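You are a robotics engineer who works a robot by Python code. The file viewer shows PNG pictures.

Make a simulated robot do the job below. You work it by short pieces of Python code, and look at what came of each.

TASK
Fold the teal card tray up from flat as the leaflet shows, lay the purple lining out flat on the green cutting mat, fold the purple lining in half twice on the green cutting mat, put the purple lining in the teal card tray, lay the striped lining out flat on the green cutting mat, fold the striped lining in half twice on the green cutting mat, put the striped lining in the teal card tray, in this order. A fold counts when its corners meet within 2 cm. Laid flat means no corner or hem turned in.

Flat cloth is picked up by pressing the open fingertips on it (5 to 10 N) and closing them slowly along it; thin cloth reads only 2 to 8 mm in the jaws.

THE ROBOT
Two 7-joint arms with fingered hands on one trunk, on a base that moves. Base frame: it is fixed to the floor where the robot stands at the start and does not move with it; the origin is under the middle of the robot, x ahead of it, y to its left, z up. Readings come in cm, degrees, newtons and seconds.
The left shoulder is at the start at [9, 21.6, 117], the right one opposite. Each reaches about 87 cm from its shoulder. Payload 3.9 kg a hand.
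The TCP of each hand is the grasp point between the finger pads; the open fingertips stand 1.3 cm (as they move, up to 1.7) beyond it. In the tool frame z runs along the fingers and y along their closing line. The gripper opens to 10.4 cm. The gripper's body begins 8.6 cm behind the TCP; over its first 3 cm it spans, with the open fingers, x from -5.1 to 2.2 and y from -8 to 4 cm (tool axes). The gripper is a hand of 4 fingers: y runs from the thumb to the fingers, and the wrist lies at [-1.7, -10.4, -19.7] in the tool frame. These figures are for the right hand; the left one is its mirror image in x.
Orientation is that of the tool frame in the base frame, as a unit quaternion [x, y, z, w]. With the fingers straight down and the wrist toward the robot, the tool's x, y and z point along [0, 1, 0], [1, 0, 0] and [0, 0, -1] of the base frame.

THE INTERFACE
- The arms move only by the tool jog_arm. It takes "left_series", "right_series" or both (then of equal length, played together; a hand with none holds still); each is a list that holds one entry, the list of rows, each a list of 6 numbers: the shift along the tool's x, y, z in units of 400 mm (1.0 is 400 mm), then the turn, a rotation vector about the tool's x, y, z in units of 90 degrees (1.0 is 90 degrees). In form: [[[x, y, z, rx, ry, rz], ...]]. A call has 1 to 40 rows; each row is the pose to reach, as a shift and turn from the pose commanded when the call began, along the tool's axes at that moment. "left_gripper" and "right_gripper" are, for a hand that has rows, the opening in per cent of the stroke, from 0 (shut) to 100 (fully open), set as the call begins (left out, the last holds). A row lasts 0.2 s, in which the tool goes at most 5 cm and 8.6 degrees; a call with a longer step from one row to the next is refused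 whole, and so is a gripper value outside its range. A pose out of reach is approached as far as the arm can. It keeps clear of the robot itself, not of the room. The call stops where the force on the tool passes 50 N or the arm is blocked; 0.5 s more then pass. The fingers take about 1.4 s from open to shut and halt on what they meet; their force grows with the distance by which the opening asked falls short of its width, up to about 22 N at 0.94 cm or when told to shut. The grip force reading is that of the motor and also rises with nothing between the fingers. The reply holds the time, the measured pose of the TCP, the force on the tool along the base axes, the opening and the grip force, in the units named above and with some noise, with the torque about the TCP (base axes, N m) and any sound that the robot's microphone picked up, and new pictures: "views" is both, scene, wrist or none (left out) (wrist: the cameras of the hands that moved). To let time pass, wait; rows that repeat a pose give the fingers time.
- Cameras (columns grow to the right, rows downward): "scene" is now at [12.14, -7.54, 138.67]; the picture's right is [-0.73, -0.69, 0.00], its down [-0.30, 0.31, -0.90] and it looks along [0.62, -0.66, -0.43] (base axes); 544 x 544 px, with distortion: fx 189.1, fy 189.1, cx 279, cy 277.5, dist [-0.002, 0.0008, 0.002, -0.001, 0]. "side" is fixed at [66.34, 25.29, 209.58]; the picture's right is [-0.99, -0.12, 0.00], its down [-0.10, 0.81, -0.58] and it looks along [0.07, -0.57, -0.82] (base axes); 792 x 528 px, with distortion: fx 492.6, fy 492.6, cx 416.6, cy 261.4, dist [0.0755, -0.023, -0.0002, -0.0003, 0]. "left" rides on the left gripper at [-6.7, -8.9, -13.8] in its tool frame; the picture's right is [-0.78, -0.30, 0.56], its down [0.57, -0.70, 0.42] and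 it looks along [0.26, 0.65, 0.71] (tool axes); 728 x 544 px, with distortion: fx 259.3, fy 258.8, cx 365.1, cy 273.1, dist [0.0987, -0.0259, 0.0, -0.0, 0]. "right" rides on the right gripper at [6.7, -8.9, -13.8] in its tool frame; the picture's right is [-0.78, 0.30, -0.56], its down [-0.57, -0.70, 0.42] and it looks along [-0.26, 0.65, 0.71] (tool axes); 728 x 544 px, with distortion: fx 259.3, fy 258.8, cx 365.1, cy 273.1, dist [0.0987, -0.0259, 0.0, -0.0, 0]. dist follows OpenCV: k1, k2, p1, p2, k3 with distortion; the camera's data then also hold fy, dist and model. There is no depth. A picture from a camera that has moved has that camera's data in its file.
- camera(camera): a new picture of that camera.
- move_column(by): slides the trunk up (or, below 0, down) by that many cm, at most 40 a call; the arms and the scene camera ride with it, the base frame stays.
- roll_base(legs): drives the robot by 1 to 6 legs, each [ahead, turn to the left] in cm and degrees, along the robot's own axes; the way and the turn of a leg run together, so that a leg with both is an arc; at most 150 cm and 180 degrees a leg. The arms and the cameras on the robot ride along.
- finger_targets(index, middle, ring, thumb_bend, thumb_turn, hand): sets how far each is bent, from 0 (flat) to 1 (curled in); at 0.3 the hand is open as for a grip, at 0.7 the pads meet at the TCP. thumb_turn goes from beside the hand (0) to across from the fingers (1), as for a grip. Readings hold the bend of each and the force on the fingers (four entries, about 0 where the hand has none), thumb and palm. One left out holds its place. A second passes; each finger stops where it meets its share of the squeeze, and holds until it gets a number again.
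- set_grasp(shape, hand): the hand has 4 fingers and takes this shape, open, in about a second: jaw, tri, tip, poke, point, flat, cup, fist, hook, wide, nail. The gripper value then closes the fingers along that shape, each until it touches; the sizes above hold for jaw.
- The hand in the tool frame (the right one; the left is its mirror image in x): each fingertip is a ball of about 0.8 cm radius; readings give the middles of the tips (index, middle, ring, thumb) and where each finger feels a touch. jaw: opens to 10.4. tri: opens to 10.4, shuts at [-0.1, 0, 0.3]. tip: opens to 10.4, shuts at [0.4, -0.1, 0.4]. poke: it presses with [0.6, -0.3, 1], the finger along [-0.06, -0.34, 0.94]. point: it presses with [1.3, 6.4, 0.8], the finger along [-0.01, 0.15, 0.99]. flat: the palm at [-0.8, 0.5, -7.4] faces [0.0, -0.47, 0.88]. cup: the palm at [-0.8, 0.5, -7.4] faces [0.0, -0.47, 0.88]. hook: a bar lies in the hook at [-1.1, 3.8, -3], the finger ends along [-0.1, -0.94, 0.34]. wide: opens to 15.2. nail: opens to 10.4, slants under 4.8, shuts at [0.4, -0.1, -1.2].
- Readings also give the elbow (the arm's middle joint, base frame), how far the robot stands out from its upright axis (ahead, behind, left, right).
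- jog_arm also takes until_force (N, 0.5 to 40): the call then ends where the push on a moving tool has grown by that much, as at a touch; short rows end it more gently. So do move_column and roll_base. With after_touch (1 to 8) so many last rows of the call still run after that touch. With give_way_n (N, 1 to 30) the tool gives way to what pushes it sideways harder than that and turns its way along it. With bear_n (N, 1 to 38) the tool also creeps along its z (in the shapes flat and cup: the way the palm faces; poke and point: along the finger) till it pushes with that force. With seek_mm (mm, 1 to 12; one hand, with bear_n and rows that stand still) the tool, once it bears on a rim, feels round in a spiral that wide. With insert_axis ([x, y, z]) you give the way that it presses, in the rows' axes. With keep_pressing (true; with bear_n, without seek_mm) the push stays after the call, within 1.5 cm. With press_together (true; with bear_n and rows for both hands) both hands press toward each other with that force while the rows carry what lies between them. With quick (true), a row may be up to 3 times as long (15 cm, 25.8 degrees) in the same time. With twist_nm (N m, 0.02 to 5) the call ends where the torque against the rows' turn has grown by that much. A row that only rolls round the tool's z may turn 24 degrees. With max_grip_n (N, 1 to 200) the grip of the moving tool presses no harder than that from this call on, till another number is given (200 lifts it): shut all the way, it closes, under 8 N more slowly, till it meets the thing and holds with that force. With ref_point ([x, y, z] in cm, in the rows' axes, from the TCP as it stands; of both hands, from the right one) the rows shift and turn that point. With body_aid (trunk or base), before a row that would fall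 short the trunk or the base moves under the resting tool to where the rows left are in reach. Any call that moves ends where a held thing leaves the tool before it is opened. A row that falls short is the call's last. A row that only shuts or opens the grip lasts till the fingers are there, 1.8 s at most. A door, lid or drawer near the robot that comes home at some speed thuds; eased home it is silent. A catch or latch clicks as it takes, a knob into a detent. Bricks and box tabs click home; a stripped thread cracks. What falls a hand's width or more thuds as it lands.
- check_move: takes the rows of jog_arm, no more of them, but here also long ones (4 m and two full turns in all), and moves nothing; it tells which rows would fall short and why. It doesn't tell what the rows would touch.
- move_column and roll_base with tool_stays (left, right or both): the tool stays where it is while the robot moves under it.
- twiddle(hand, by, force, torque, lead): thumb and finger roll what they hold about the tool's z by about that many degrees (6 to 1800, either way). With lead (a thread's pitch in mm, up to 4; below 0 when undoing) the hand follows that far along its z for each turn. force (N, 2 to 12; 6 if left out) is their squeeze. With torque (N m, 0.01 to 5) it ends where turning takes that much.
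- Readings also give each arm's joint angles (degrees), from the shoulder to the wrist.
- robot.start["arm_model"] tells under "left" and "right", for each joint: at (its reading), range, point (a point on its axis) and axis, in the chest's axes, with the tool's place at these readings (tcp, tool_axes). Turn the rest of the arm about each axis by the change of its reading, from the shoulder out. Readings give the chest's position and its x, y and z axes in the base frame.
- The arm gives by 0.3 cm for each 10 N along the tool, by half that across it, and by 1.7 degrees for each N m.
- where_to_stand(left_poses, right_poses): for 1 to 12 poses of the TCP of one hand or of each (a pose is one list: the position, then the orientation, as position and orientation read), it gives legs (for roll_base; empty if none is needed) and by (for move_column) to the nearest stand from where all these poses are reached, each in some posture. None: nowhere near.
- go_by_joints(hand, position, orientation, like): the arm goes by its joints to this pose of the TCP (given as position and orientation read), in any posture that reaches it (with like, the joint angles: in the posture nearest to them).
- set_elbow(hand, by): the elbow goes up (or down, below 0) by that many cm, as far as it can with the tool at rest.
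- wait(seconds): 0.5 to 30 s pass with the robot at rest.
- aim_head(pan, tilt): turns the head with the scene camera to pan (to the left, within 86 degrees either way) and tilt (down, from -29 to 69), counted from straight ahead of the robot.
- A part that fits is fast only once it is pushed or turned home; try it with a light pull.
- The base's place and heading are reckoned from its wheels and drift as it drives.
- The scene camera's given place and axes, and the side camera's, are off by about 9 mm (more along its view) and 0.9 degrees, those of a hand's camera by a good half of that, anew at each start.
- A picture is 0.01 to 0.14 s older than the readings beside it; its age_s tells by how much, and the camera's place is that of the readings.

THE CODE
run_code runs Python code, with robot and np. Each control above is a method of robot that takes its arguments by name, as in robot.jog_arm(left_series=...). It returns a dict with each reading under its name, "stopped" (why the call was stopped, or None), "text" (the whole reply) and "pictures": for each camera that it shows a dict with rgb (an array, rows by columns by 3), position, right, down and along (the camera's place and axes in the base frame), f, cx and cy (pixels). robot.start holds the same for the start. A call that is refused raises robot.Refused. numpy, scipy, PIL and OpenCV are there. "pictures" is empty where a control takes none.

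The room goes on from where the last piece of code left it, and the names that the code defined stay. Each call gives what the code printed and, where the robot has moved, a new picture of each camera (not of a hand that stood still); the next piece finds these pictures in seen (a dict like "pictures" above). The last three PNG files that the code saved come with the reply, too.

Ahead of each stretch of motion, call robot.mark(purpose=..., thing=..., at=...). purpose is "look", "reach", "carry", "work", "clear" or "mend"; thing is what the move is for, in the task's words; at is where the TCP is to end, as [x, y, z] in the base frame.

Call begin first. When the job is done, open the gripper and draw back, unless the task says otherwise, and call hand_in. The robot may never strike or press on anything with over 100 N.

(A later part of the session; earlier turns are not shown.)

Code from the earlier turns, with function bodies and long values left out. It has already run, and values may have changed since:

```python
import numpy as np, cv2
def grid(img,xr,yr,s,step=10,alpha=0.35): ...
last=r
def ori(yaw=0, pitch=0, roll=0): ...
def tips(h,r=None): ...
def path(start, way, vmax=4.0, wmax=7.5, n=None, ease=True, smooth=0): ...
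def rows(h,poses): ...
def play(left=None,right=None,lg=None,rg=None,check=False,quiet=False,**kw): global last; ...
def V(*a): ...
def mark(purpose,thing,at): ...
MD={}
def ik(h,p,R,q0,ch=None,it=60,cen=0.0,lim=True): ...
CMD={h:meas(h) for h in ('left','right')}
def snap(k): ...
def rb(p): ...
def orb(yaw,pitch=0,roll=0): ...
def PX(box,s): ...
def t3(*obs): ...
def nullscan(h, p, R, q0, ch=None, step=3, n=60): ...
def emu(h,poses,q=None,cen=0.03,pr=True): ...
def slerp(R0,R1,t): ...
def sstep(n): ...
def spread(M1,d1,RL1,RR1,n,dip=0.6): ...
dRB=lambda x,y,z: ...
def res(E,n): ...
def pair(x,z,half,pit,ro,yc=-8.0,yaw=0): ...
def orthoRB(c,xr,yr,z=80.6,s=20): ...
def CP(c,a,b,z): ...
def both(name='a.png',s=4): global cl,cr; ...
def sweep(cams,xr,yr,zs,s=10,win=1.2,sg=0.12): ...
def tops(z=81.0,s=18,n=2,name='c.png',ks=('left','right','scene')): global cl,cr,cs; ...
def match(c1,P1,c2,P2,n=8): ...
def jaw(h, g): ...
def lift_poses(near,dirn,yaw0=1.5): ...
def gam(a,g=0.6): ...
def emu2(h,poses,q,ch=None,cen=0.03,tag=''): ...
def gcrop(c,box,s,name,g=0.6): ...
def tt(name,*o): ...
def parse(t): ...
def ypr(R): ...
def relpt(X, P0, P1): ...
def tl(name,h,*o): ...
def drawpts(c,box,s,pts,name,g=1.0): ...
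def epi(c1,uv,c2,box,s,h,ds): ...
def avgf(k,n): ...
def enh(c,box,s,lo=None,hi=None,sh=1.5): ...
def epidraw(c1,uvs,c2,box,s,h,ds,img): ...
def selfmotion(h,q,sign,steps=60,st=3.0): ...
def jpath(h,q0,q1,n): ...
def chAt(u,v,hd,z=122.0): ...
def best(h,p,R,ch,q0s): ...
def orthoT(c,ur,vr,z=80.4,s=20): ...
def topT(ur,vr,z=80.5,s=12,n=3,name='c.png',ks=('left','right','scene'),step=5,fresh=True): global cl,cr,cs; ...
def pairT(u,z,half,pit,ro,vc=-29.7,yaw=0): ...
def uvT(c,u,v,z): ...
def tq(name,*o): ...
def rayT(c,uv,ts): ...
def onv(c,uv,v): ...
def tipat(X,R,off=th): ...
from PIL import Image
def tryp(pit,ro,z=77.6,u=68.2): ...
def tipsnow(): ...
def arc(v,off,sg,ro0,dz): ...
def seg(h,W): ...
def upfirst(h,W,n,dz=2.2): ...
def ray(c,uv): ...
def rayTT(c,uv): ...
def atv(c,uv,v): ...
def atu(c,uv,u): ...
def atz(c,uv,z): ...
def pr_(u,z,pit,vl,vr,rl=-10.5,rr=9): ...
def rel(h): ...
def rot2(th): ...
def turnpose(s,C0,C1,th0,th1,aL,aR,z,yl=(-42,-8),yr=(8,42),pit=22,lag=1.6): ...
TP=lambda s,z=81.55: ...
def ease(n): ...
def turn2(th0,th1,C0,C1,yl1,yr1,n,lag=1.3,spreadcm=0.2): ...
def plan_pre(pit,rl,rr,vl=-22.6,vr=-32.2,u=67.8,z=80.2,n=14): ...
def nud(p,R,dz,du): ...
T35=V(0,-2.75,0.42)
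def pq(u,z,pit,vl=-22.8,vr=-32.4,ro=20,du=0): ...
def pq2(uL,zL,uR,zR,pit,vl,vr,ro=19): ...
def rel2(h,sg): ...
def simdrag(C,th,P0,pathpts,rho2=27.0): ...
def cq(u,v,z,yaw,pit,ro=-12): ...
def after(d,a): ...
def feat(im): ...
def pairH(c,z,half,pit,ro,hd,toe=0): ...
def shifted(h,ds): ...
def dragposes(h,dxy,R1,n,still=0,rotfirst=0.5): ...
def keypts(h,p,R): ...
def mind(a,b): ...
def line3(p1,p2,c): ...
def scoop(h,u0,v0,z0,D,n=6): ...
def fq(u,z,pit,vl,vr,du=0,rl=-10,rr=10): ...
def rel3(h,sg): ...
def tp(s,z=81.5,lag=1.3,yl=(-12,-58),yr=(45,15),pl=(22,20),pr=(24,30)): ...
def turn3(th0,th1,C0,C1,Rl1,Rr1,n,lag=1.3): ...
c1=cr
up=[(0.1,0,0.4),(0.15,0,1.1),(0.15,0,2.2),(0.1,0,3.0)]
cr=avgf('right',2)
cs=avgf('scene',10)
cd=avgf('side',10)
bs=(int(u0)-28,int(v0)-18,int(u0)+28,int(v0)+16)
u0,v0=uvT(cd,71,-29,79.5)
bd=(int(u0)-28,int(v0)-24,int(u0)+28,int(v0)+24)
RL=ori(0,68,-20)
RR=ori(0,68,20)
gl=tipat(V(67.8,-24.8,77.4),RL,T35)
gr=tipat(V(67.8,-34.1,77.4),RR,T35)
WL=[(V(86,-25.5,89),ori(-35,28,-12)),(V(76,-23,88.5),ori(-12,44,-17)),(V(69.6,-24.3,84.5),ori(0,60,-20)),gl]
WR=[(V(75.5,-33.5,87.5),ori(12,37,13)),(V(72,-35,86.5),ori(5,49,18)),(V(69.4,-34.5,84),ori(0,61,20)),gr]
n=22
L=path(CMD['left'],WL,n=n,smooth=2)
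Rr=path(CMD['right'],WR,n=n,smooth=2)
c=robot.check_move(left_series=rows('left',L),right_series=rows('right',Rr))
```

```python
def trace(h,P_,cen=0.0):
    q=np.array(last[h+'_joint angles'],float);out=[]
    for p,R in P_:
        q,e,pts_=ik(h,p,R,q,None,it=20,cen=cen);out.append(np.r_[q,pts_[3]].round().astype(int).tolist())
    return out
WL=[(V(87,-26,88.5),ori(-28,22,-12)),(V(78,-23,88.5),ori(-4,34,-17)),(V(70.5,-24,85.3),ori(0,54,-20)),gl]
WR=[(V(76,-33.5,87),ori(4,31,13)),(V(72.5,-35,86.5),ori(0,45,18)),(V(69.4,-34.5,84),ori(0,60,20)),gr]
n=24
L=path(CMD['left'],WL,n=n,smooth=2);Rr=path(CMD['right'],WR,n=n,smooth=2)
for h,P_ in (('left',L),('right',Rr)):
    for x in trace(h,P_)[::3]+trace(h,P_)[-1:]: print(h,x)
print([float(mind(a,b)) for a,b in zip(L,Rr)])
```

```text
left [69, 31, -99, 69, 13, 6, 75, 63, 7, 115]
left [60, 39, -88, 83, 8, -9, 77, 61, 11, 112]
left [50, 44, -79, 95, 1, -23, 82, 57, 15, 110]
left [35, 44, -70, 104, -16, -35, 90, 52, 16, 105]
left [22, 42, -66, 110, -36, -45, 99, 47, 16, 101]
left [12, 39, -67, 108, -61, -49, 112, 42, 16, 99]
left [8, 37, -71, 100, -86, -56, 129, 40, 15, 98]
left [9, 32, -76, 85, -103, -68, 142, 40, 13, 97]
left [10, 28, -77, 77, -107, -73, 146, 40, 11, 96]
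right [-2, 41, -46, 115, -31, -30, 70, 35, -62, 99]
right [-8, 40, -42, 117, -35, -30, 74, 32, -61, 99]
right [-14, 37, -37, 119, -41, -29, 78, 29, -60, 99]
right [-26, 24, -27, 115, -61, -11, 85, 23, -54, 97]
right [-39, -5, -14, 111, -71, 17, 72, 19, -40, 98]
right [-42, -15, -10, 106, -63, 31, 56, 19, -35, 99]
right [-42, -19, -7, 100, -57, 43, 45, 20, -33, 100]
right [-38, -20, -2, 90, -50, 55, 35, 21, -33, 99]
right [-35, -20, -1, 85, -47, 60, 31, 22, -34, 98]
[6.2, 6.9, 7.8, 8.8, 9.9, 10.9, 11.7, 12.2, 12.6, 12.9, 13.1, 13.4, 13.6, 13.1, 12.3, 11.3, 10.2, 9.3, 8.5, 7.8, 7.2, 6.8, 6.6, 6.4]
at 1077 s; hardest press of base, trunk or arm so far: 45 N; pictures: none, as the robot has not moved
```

```python
c=robot.check_move(left_series=rows('left',L),right_series=rows('right',Rr));print(c['text'][:60])
if c['text'].startswith('every row'):
    mark('reach','striped lining',gl[0])
    play(left=L,right=Rr,lg=38,rg=38)
    print(tips('left'),tips('right'))
    cl=avgf('left',3);cr=avgf('right',3);cs=avgf('scene',6);cd=avgf('side',6)
    gcrop(cl,(320,180,640,440),3.3,'a.png',0.8)
    gcrop(cr,(100,180,420,440),3.3,'b.png',0.8)
    Image.fromarray(np.hstack([grid(orthoT(c_,(66,102),(-42,-17),80.7,18),(66,102),(-42,-17),18,5,0.25) for c_ in (cs,cd)])).save('c.png')
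```

```text
every row is in reach
left fingertips at the last pose, as n
t 1082.8 stopped None ["left joints allow a turn about the tool's z of: [110.0, -50.0]", "right joints allow a turn about the tool's z of: [30.0, -130.0]", 'hardest press of base, trunk or arm so far: 45 N', 'stops so far: 4, the hardest at 71 N']
  left p [ 68.39 -24.62  80.22] ypr [  0.7  67.4 -20.3] F [ 0.1 -0.4 -0.2] open 3.85 grip 0.0 ff [0.1, 0.0, 0.1, 0.1, 0.0, 0.0] elb [41. 11. 96.] q [  10   29  -78   78 -106  -73  146]
  right p [ 68.4  -34.42  79.93] ypr [ 0.1 67.8 20.4] F [ 1.1 -0.2  0.6] open 3.99 grip 0.0 ff [0.0, 0.0, 0.0, 0.0, 0.0, 0.1] elb [ 20. -46.  97.] q [-34   8 -25  92  -3  46   6]
[[ 69.55 -25.6   82.72]
 [ 70.15 -23.72  82.53]
 [ 70.54 -21.59  82.37]
 [ 67.49 -24.79  77.57]] [[ 69.45 -33.43  82.46]
 [ 70.12 -35.36  82.25]
 [ 70.52 -37.43  81.96]
 [ 67.62 -34.29  77.25]]
at 1083 s; hardest press of base, trunk or arm so far: 45 N; pictures: scene, right, left, side, a.png, b.png, c.png
```

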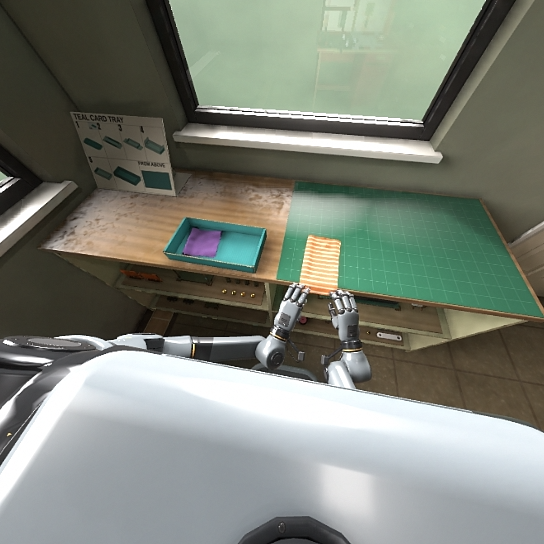

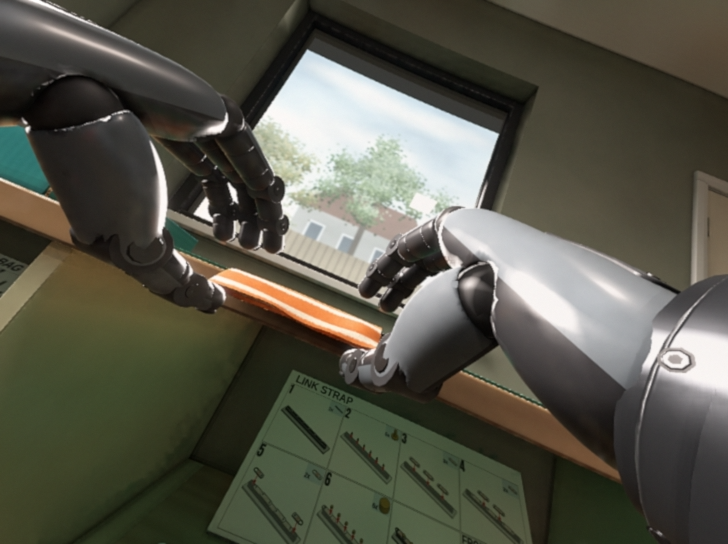

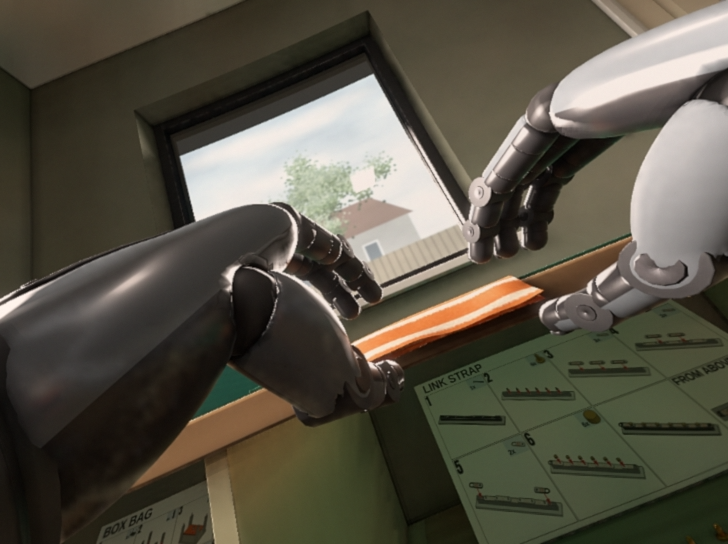

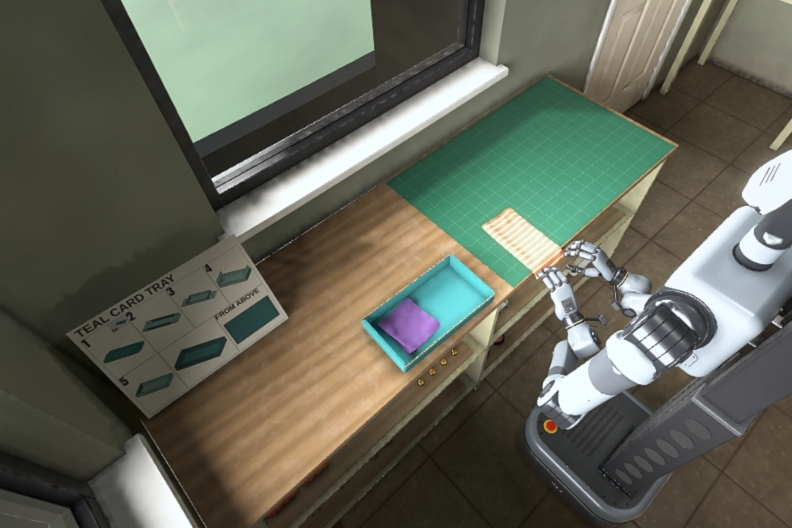

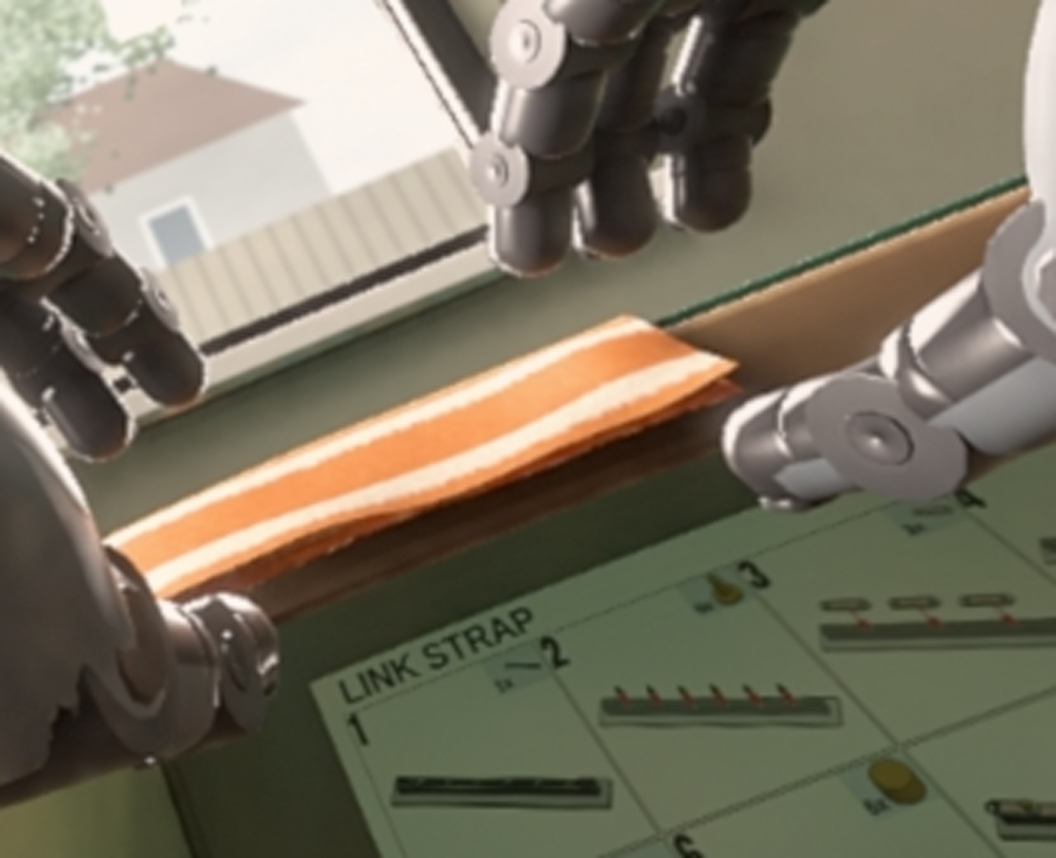

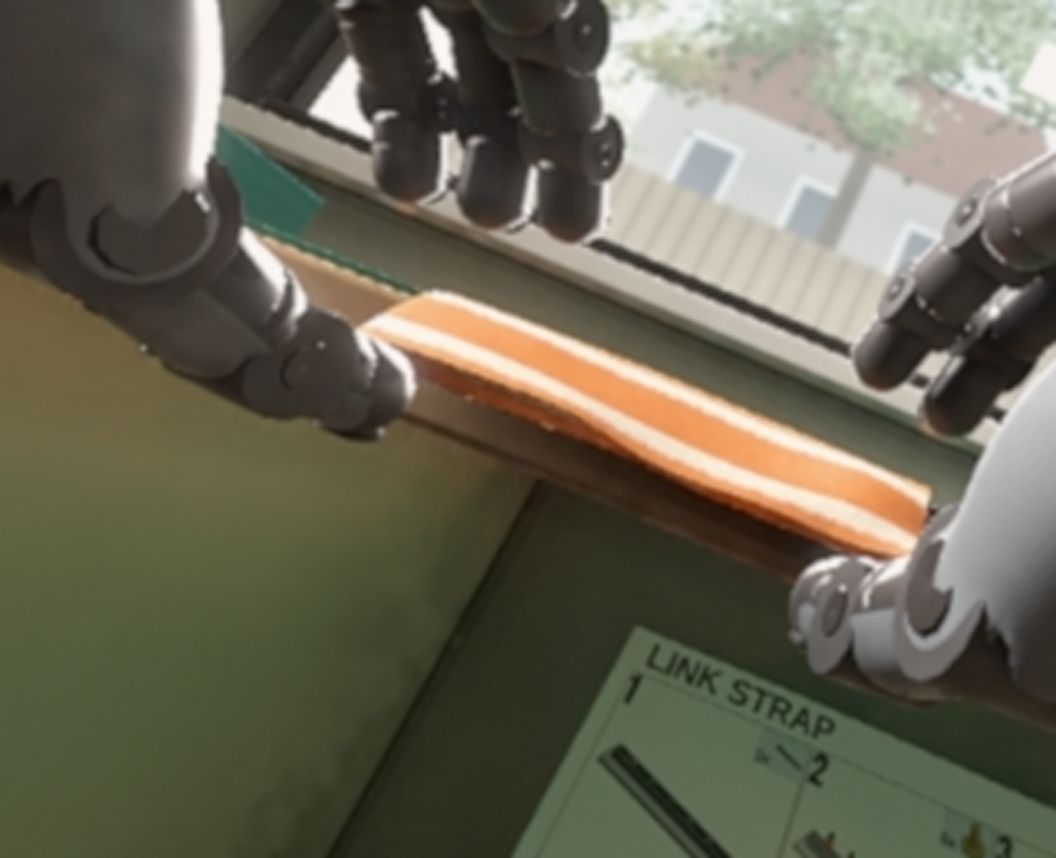

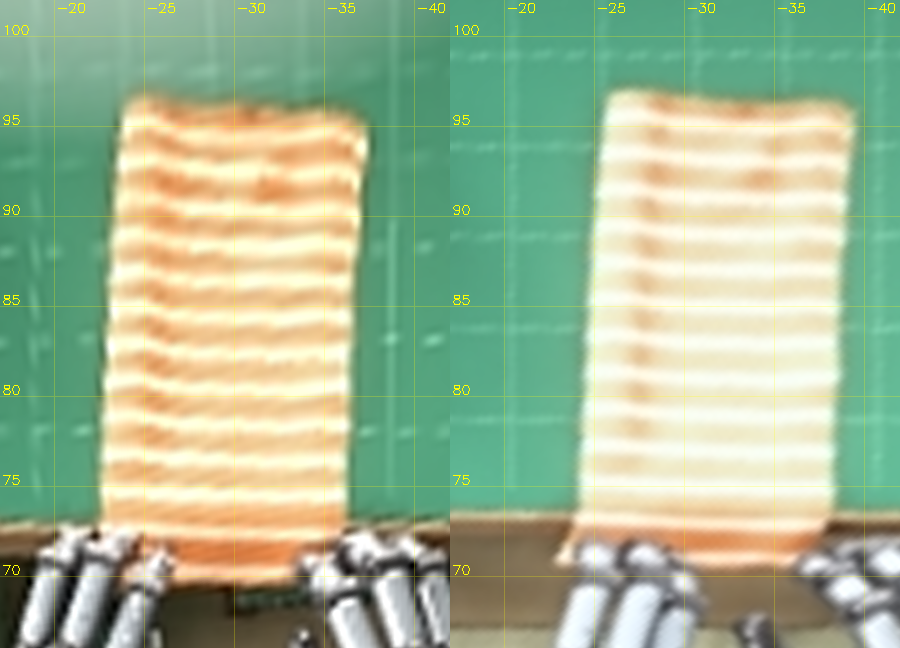

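```python
fl=PX((320,180,640,440),3.3);fr=PX((100,180,420,440),3.3)
for u in (70.4,70.9):
    print(u,'R corner top',atu(cl,fl(738,366),u).round(2),'bot',atu(cl,fl(742,392),u).round(2),'mid bot',atu(cl,fl(640,430),u).round(2),'L bot',atu(cl,fl(235,590),u).round(2),'| L corner',atu(cr,fr(358,328),u).round(2),'L bot',atu(cr,fr(430,382),u).round(2),'R bot',atu(cr,fr(820,548),u).round(2))
tq('pt',(cl,fl(415,513)),(cr,fr(612,446)))
tq('bright',(cl,fl(335,548)),(cr,fr(545,425)))
print('side edges',atu(cl,fl(660,328),73.15).round(2),atu(cr,fr(412,295),73.15).round(2))
```

```text
70.4 R corner top [ 70.4  -35.79  78.67] bot [ 70.4  -35.58  78.21] mid bot [ 70.4  -33.57  78.24] L bot [ 70.4  -25.08  78.31] | L corner [ 70.4  -22.95  78.77] L bot [ 70.4  -24.85  78.3 ] R bot [ 70.4  -33.98  78.27]
70.9 R corner top [ 70.9  -36.06  78.68] bot [ 70.9  -35.84  78.2 ] mid bot [ 70.9  -33.78  78.23] L bot [ 70.9  -25.06  78.3 ] | L corner [ 70.9  -22.69  78.81] L bot [ 70.9  -24.64  78.33] R bot [ 70.9  -34.01  78.3 ]
pt [ 70.21 -28.95  78.43] [0.08 0.08]
bright [ 70.88 -27.28  78.36] [0.06 0.06]
side edges [ 73.15 -36.33  80.09] [ 73.15 -22.17  80.21]
at 1083 s; hardest press of base, trunk or arm so far: 45 N; pictures: none, as the robot has not moved
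```

```python
D4=[(0.05,0.3),(0.05,0.7),(-0.05,1.2),(-0.2,1.7),(-0.3,2.2),(-0.25,2.6),(-0.1,2.8),(0,2.85)]
L=scoop('left',71.7,-24.6,76.85,D4);Rr=scoop('right',71.7,-34.0,76.85,D4)
mark('reach','striped lining',L[-1][0])
play(left=L,right=Rr,until_force=12)
print(tips('left'),tips('right'))
cl=avgf('left',3);cr=avgf('right',3)
gcrop(cl,(320,220,620,420),3.6,'a.png',0.7)
gcrop(cr,(110,220,410,420),3.6,'b.png',0.7)
cs=avgf('scene',6);u0,v0=uvT(cs,72,-30,79);gcrop(cs,(int(u0)-40,int(v0)-25,int(u0)+40,int(v0)+25),12,'c.png',0.9)
```

```text
t 1086.6 stopped None ["left joints allow a turn about the tool's z of: [310.0, -60.0]", "right joints allow a turn about the tool's z of: [30.0, -130.0]", 'hardest press of base, trunk or arm so far: 45 N', 'stops so far: 4, the hardest at 71 N']
  left p [ 72.69 -24.24  82.3 ] ypr [  0.7  67.4 -20.3] F [-0.  -0.9  0.4] open 3.93 grip 0.2 ff [0.0, 0.1, 0.1, 0.0, 0.1, 0.1] elb [43. 12. 97.] q [  14   30  -75   79 -103  -69  146]
  right p [ 72.44 -34.1   82.34] ypr [ 0.2 67.7 20.2] F [-0.3  0.3 -0.2] open 3.99 grip 0.1 ff [0.0, 0.0, 0.0, 0.1, 0.0, 0.1] elb [ 22. -49.  96.] q [-28  14 -29  98  11  39  -3]
[[ 73.85 -25.22  84.8 ]
 [ 74.46 -23.34  84.61]
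 [ 74.84 -21.21  84.45]
 [ 71.9  -24.4   79.53]] [[ 73.5  -33.11  84.87]
 [ 74.17 -35.04  84.66]
 [ 74.57 -37.11  84.37]
 [ 71.66 -33.97  79.66]]
at 1087 s; hardest press of base, trunk or arm so far: 45 N; pictures: scene, right, left, side, a.png, b.png, c.png
```

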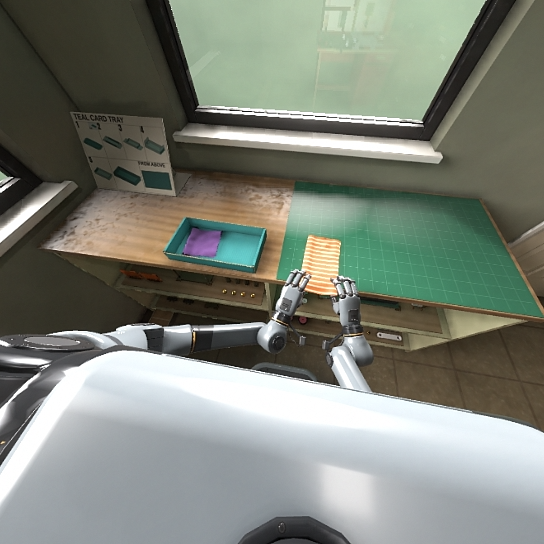

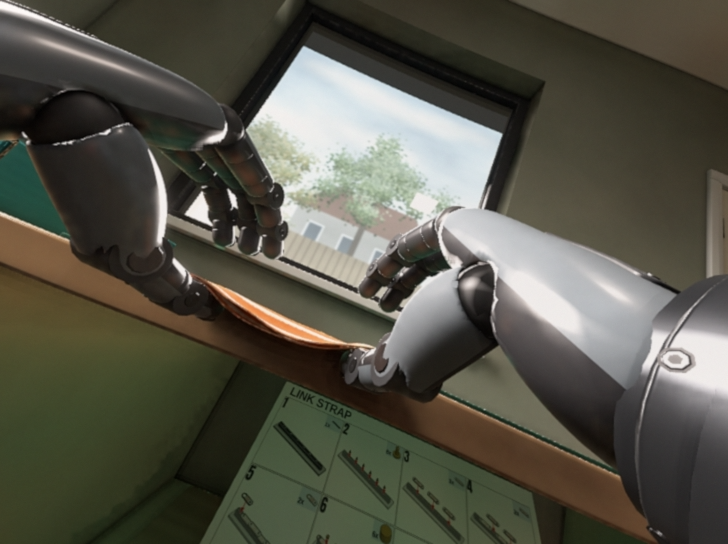

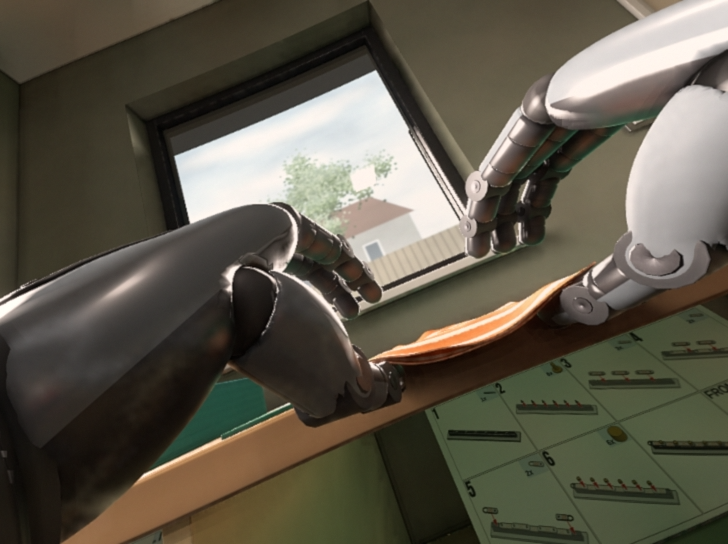

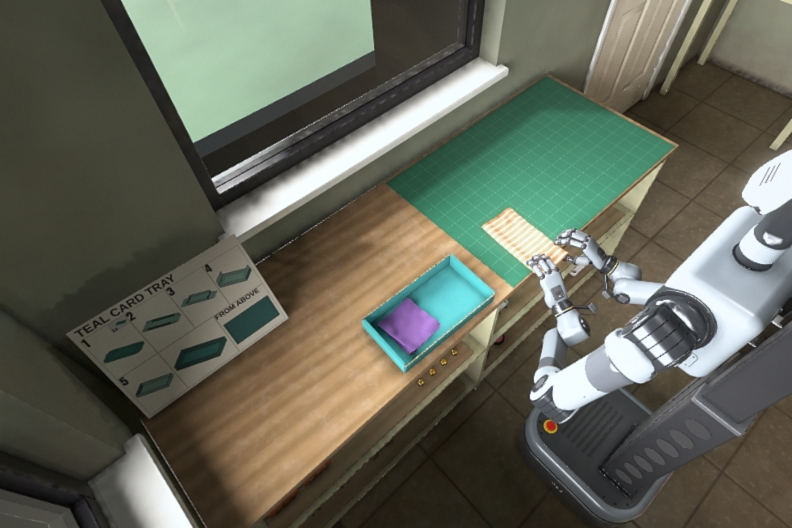

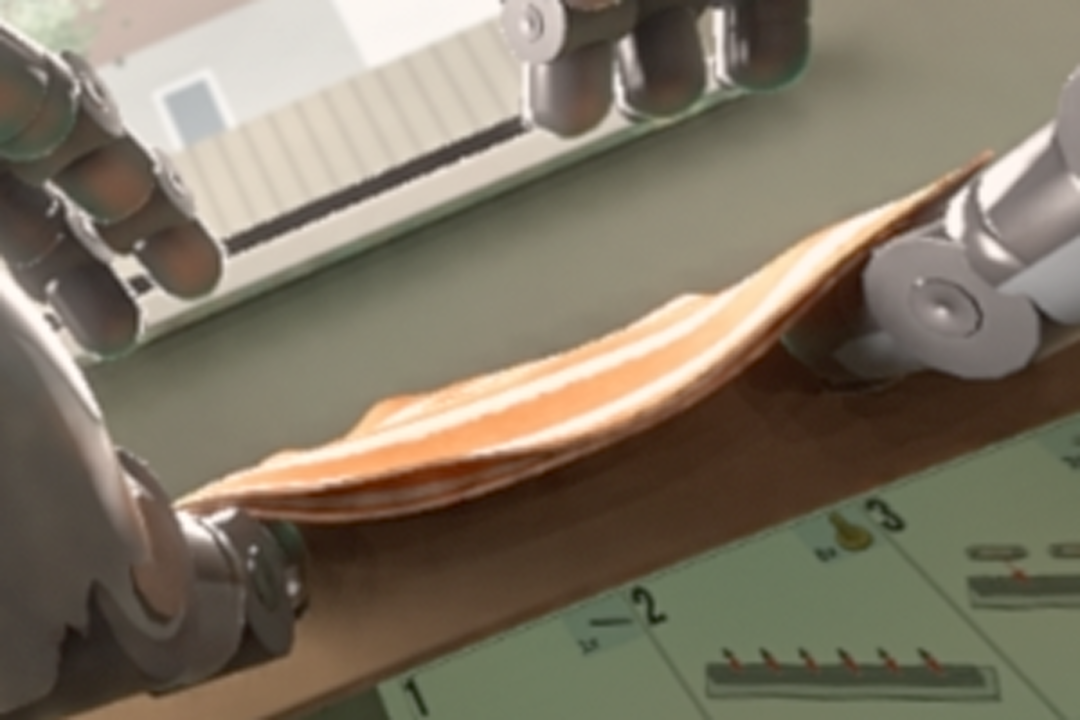

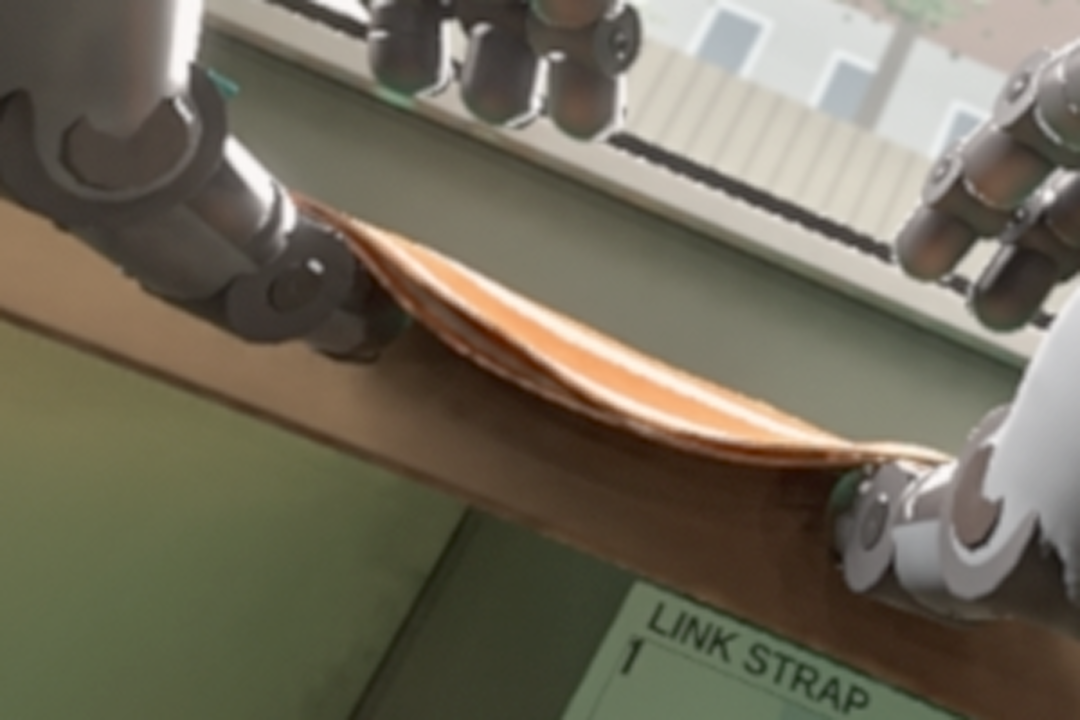

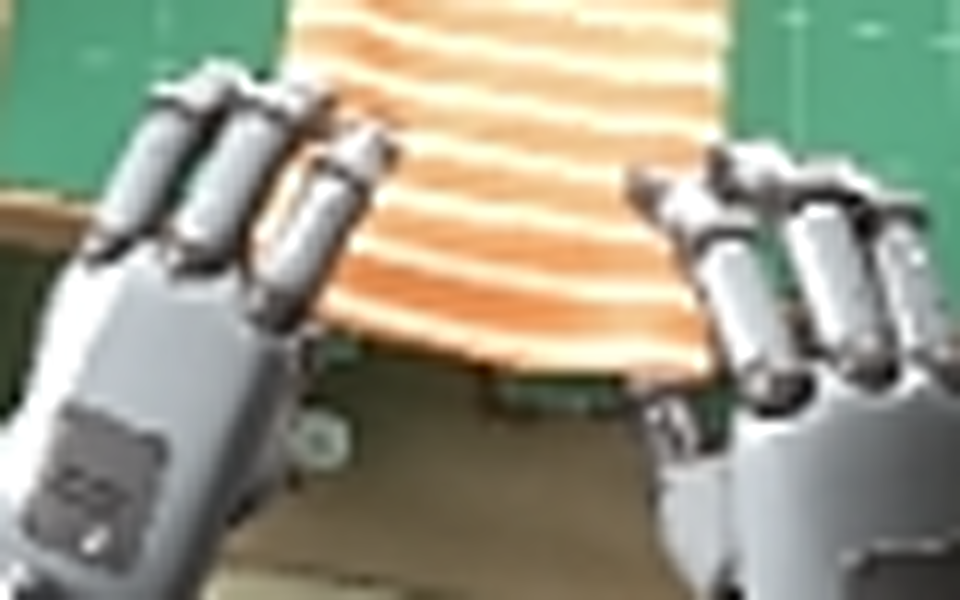

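```python
ss=(0.3,0.65,0.95,1,1,1,1,1,1)
L=shifted('left',[tuple(V(-0.55,-0.1,-0.2)*s) for s in ss]);Rr=shifted('right',[tuple(V(-0.35,0,-0.25)*s) for s in ss])
mark('work','striped lining',L[-1][0])
play(left=L,right=Rr,lg=0,rg=0,max_grip_n=9)
print(last['left_fingertips'],last['right_fingertips'])
cl=snap('left');cr=snap('right')
gcrop(cl,(320,200,620,400),3.6,'a.png',0.7)
gcrop(cr,(110,200,410,400),3.6,'b.png',0.7)
cs=avgf('scene',2);Image.fromarray(grid(orthoT(cs,(66,102),(-42,-17),80.7,18),(66,102),(-42,-17),18,5,0.25)).save('c.png')
```

```text
t 1088.8 stopped None ["left joints allow a turn about the tool's z of: [310.0, -60.0]", "right joints allow a turn about the tool's z of: [30.0, -130.0]", 'hardest press of base, trunk or arm so far: 45 N', 'stops so far: 4, the hardest at 71 N']
  left p [ 72.21 -24.44  82.17] ypr [  0.9  67.5 -20.4] F [-0.3  0.5  0.9] open 0.0 grip 8.9 ff [0.0, 0.1, 0.1, 0.1, 0.0, 0.0] elb [42. 12. 97.] q [  13   30  -75   79 -104  -69  146]
  right p [ 72.05 -34.18  82.14] ypr [ 0.3 67.7 20.2] F [-0.7  0.1 -0.1] open 0.01 grip 4.5 ff [0.0, 0.0, 0.0, 0.1, 0.0, 0.0] elb [ 22. -49.  97.] q [-28  14 -29  98  11  40  -3]
[[-0.72, 0.27, 0.4], [1.1, 0.09, 0.5], [2.89, 0.11, 0.02], [0.11, -1.21, 0.37]] [[0.71, 0.48, 0.51], [-1.1, 0.42, 0.47], [-2.84, -0.02, -0.01], [-0.11, -1.03, 0.44]]
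at 1090 s; hardest press of base, trunk or arm so far: 45 N; pictures: scene, right, left, side, a.png, b.png, c.png
```

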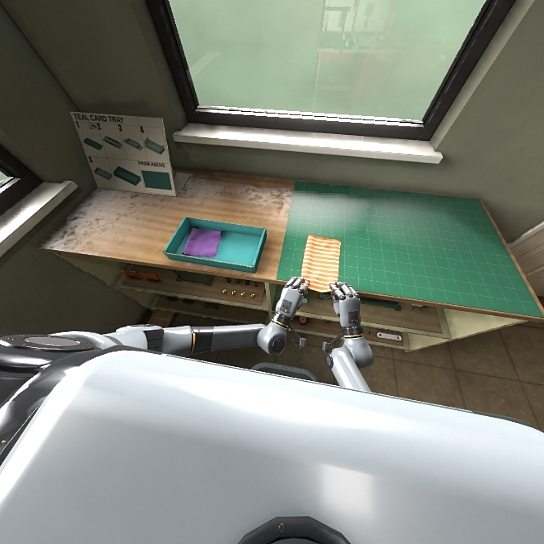

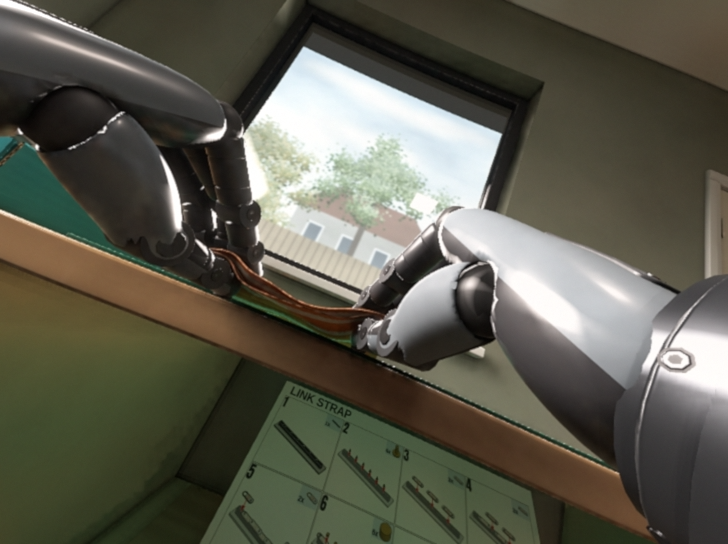

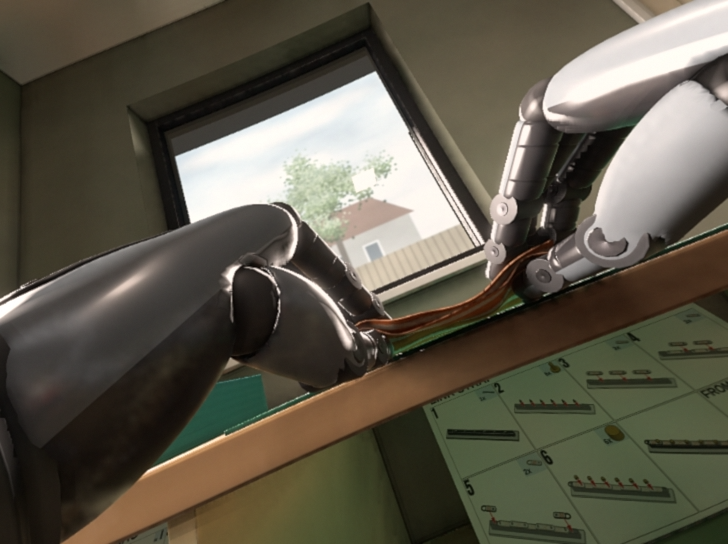

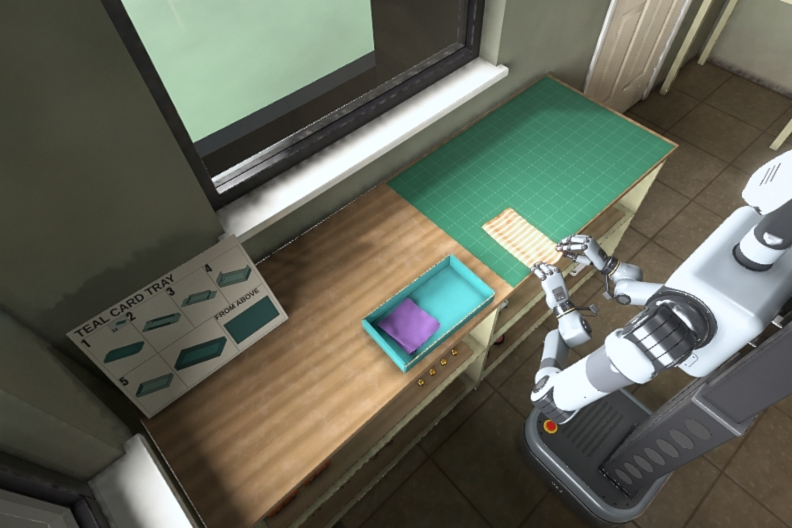

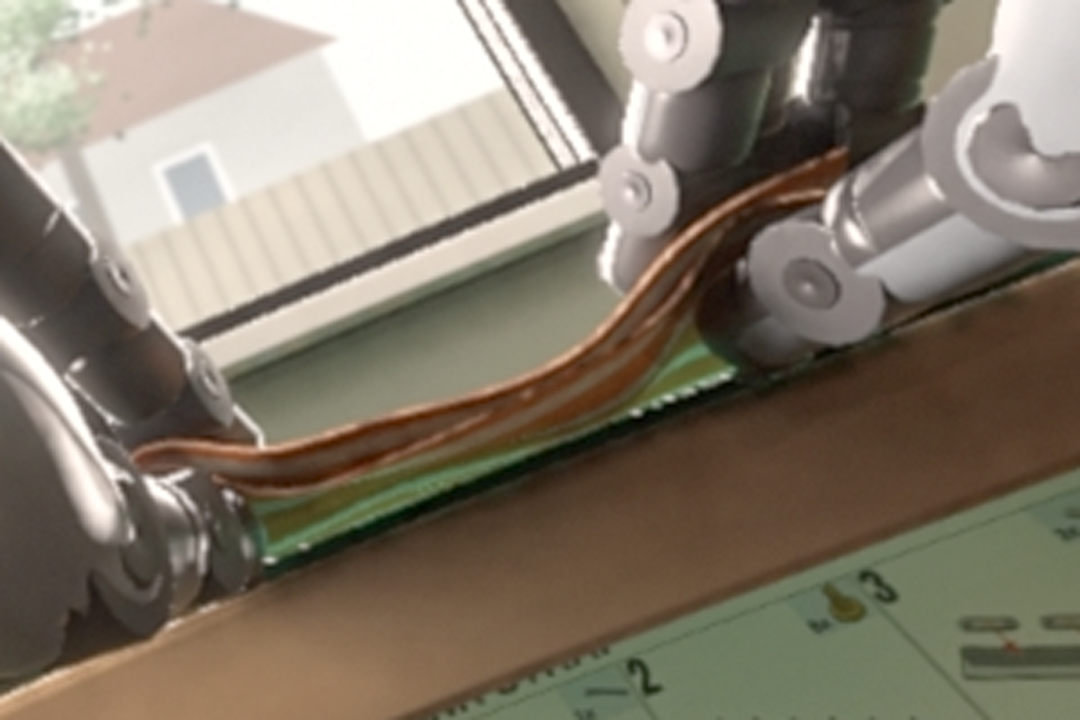

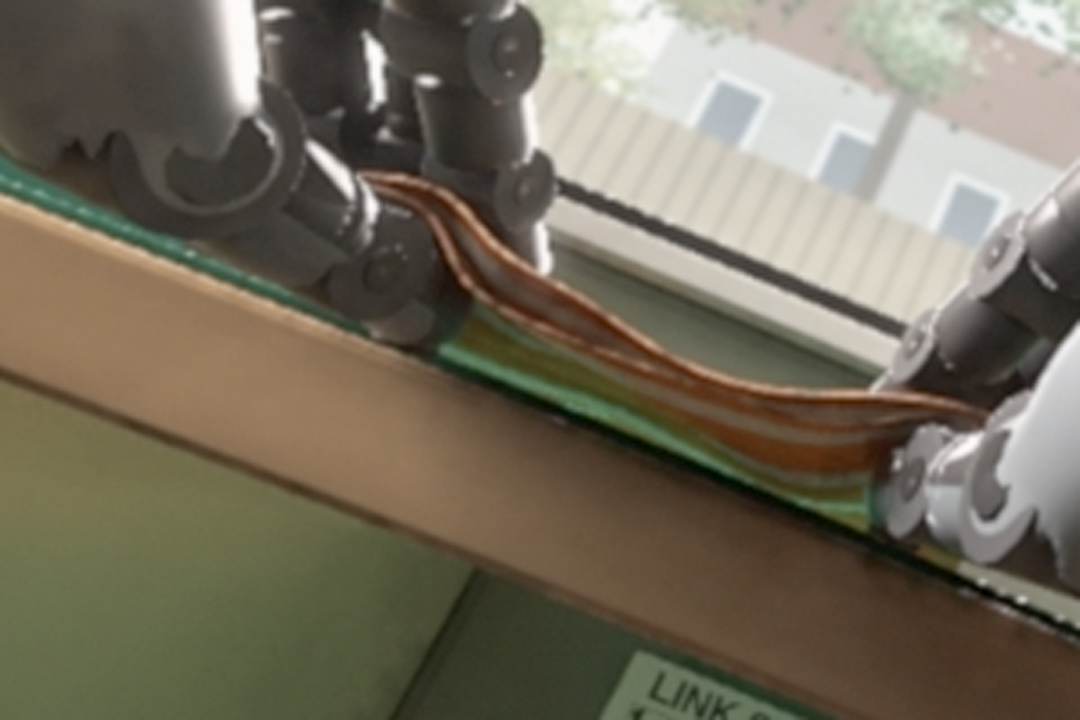

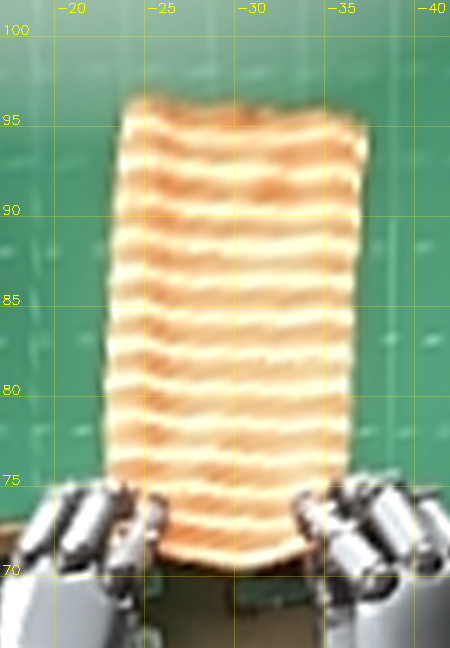

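```python
def fq2(u,z,pit,dv,du,yaw=0): return (V(u-du/2,-24.45+dv,z),ori(yaw,pit,-20)),(V(u+du/2,-34.1+dv,z),ori(yaw,pit,20))
W=[fq2(72.4,83.4,66,0,-0.1),fq2(74.5,86,52,-0.15,-0.2),fq2(78.7,88.4,32,-0.45,-0.3),fq2(83.3,89.2,14,-0.75,-0.4,-1),fq2(87.5,87.6,2,-1.05,-0.5,-2),fq2(90,85.9,-5,-1.25,-0.5,-2)]
L=path(CMD['left'],[w[0] for w in W],n=23,smooth=2);Rr=path(CMD['right'],[w[1] for w in W],n=23,smooth=2)
print([round(float(np.linalg.norm(a[0]-b[0])),1) for a,b in zip(L,Rr)][::3]);print([float(mind(a,b)) for a,b in zip(L,Rr)][::4])
c=robot.check_move(left_series=rows('left',L),right_series=rows('right',Rr));print(c['text'][:60])
if c['text'].startswith('every row'):
    mark('work','striped lining',W[-1][0][0])
    play(left=L,right=Rr)
    cl=snap('left');cr=snap('right');cs=avgf('scene',2)
    gcrop(cl,(320,170,680,520),2.8,'a.png',0.8)
    gcrop(cr,(50,170,410,520),2.8,'b.png',0.8)
    topT((76,102),(-42,-18),80.7,18,name='c.png',fresh=False)
```

```text
[9.5, 9.7, 9.7, 9.7, 9.7, 9.7, 9.7, 9.7]
[6.4, 6.5, 6.5, 6.5, 6.5, 6.5]
every row is in reach
left fingertips at the last pose, as n
t 1094.6 stopped None ["left joints allow a turn about the tool's z of: [90.0, -60.0]", "right joints allow a turn about the tool's z of: [40.0, -110.0]", 'hardest press of base, trunk or arm so far: 45 N', 'stops so far: 4, the hardest at 71 N']
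  left p [ 90.4  -25.46  85.83] ypr [ -2.   -5.5 -20. ] F [-0.  -0.6 -0.3] open 0.0 grip 9.2 ff [0.0, 0.0, 0.0, 0.1, 0.0, 0.1] elb [ 57.   8. 105.] q [ 44  27 -57  87  31 -58  70]
  right p [ 89.74 -35.49  85.69] ypr [-1.4 -5.  19.9] F [1.  1.1 0. ] open 0.01 grip 9.3 ff [0.1, 0.0, 0.0, 0.0, 0.0, 0.0] elb [ 47. -49.  97.] q [ 19  13 -15  94  20 -72  31]
at 1095 s; hardest press of base, trunk or arm so far: 45 N; pictures: scene, right, left, side, a.png, b.png, c.png
```

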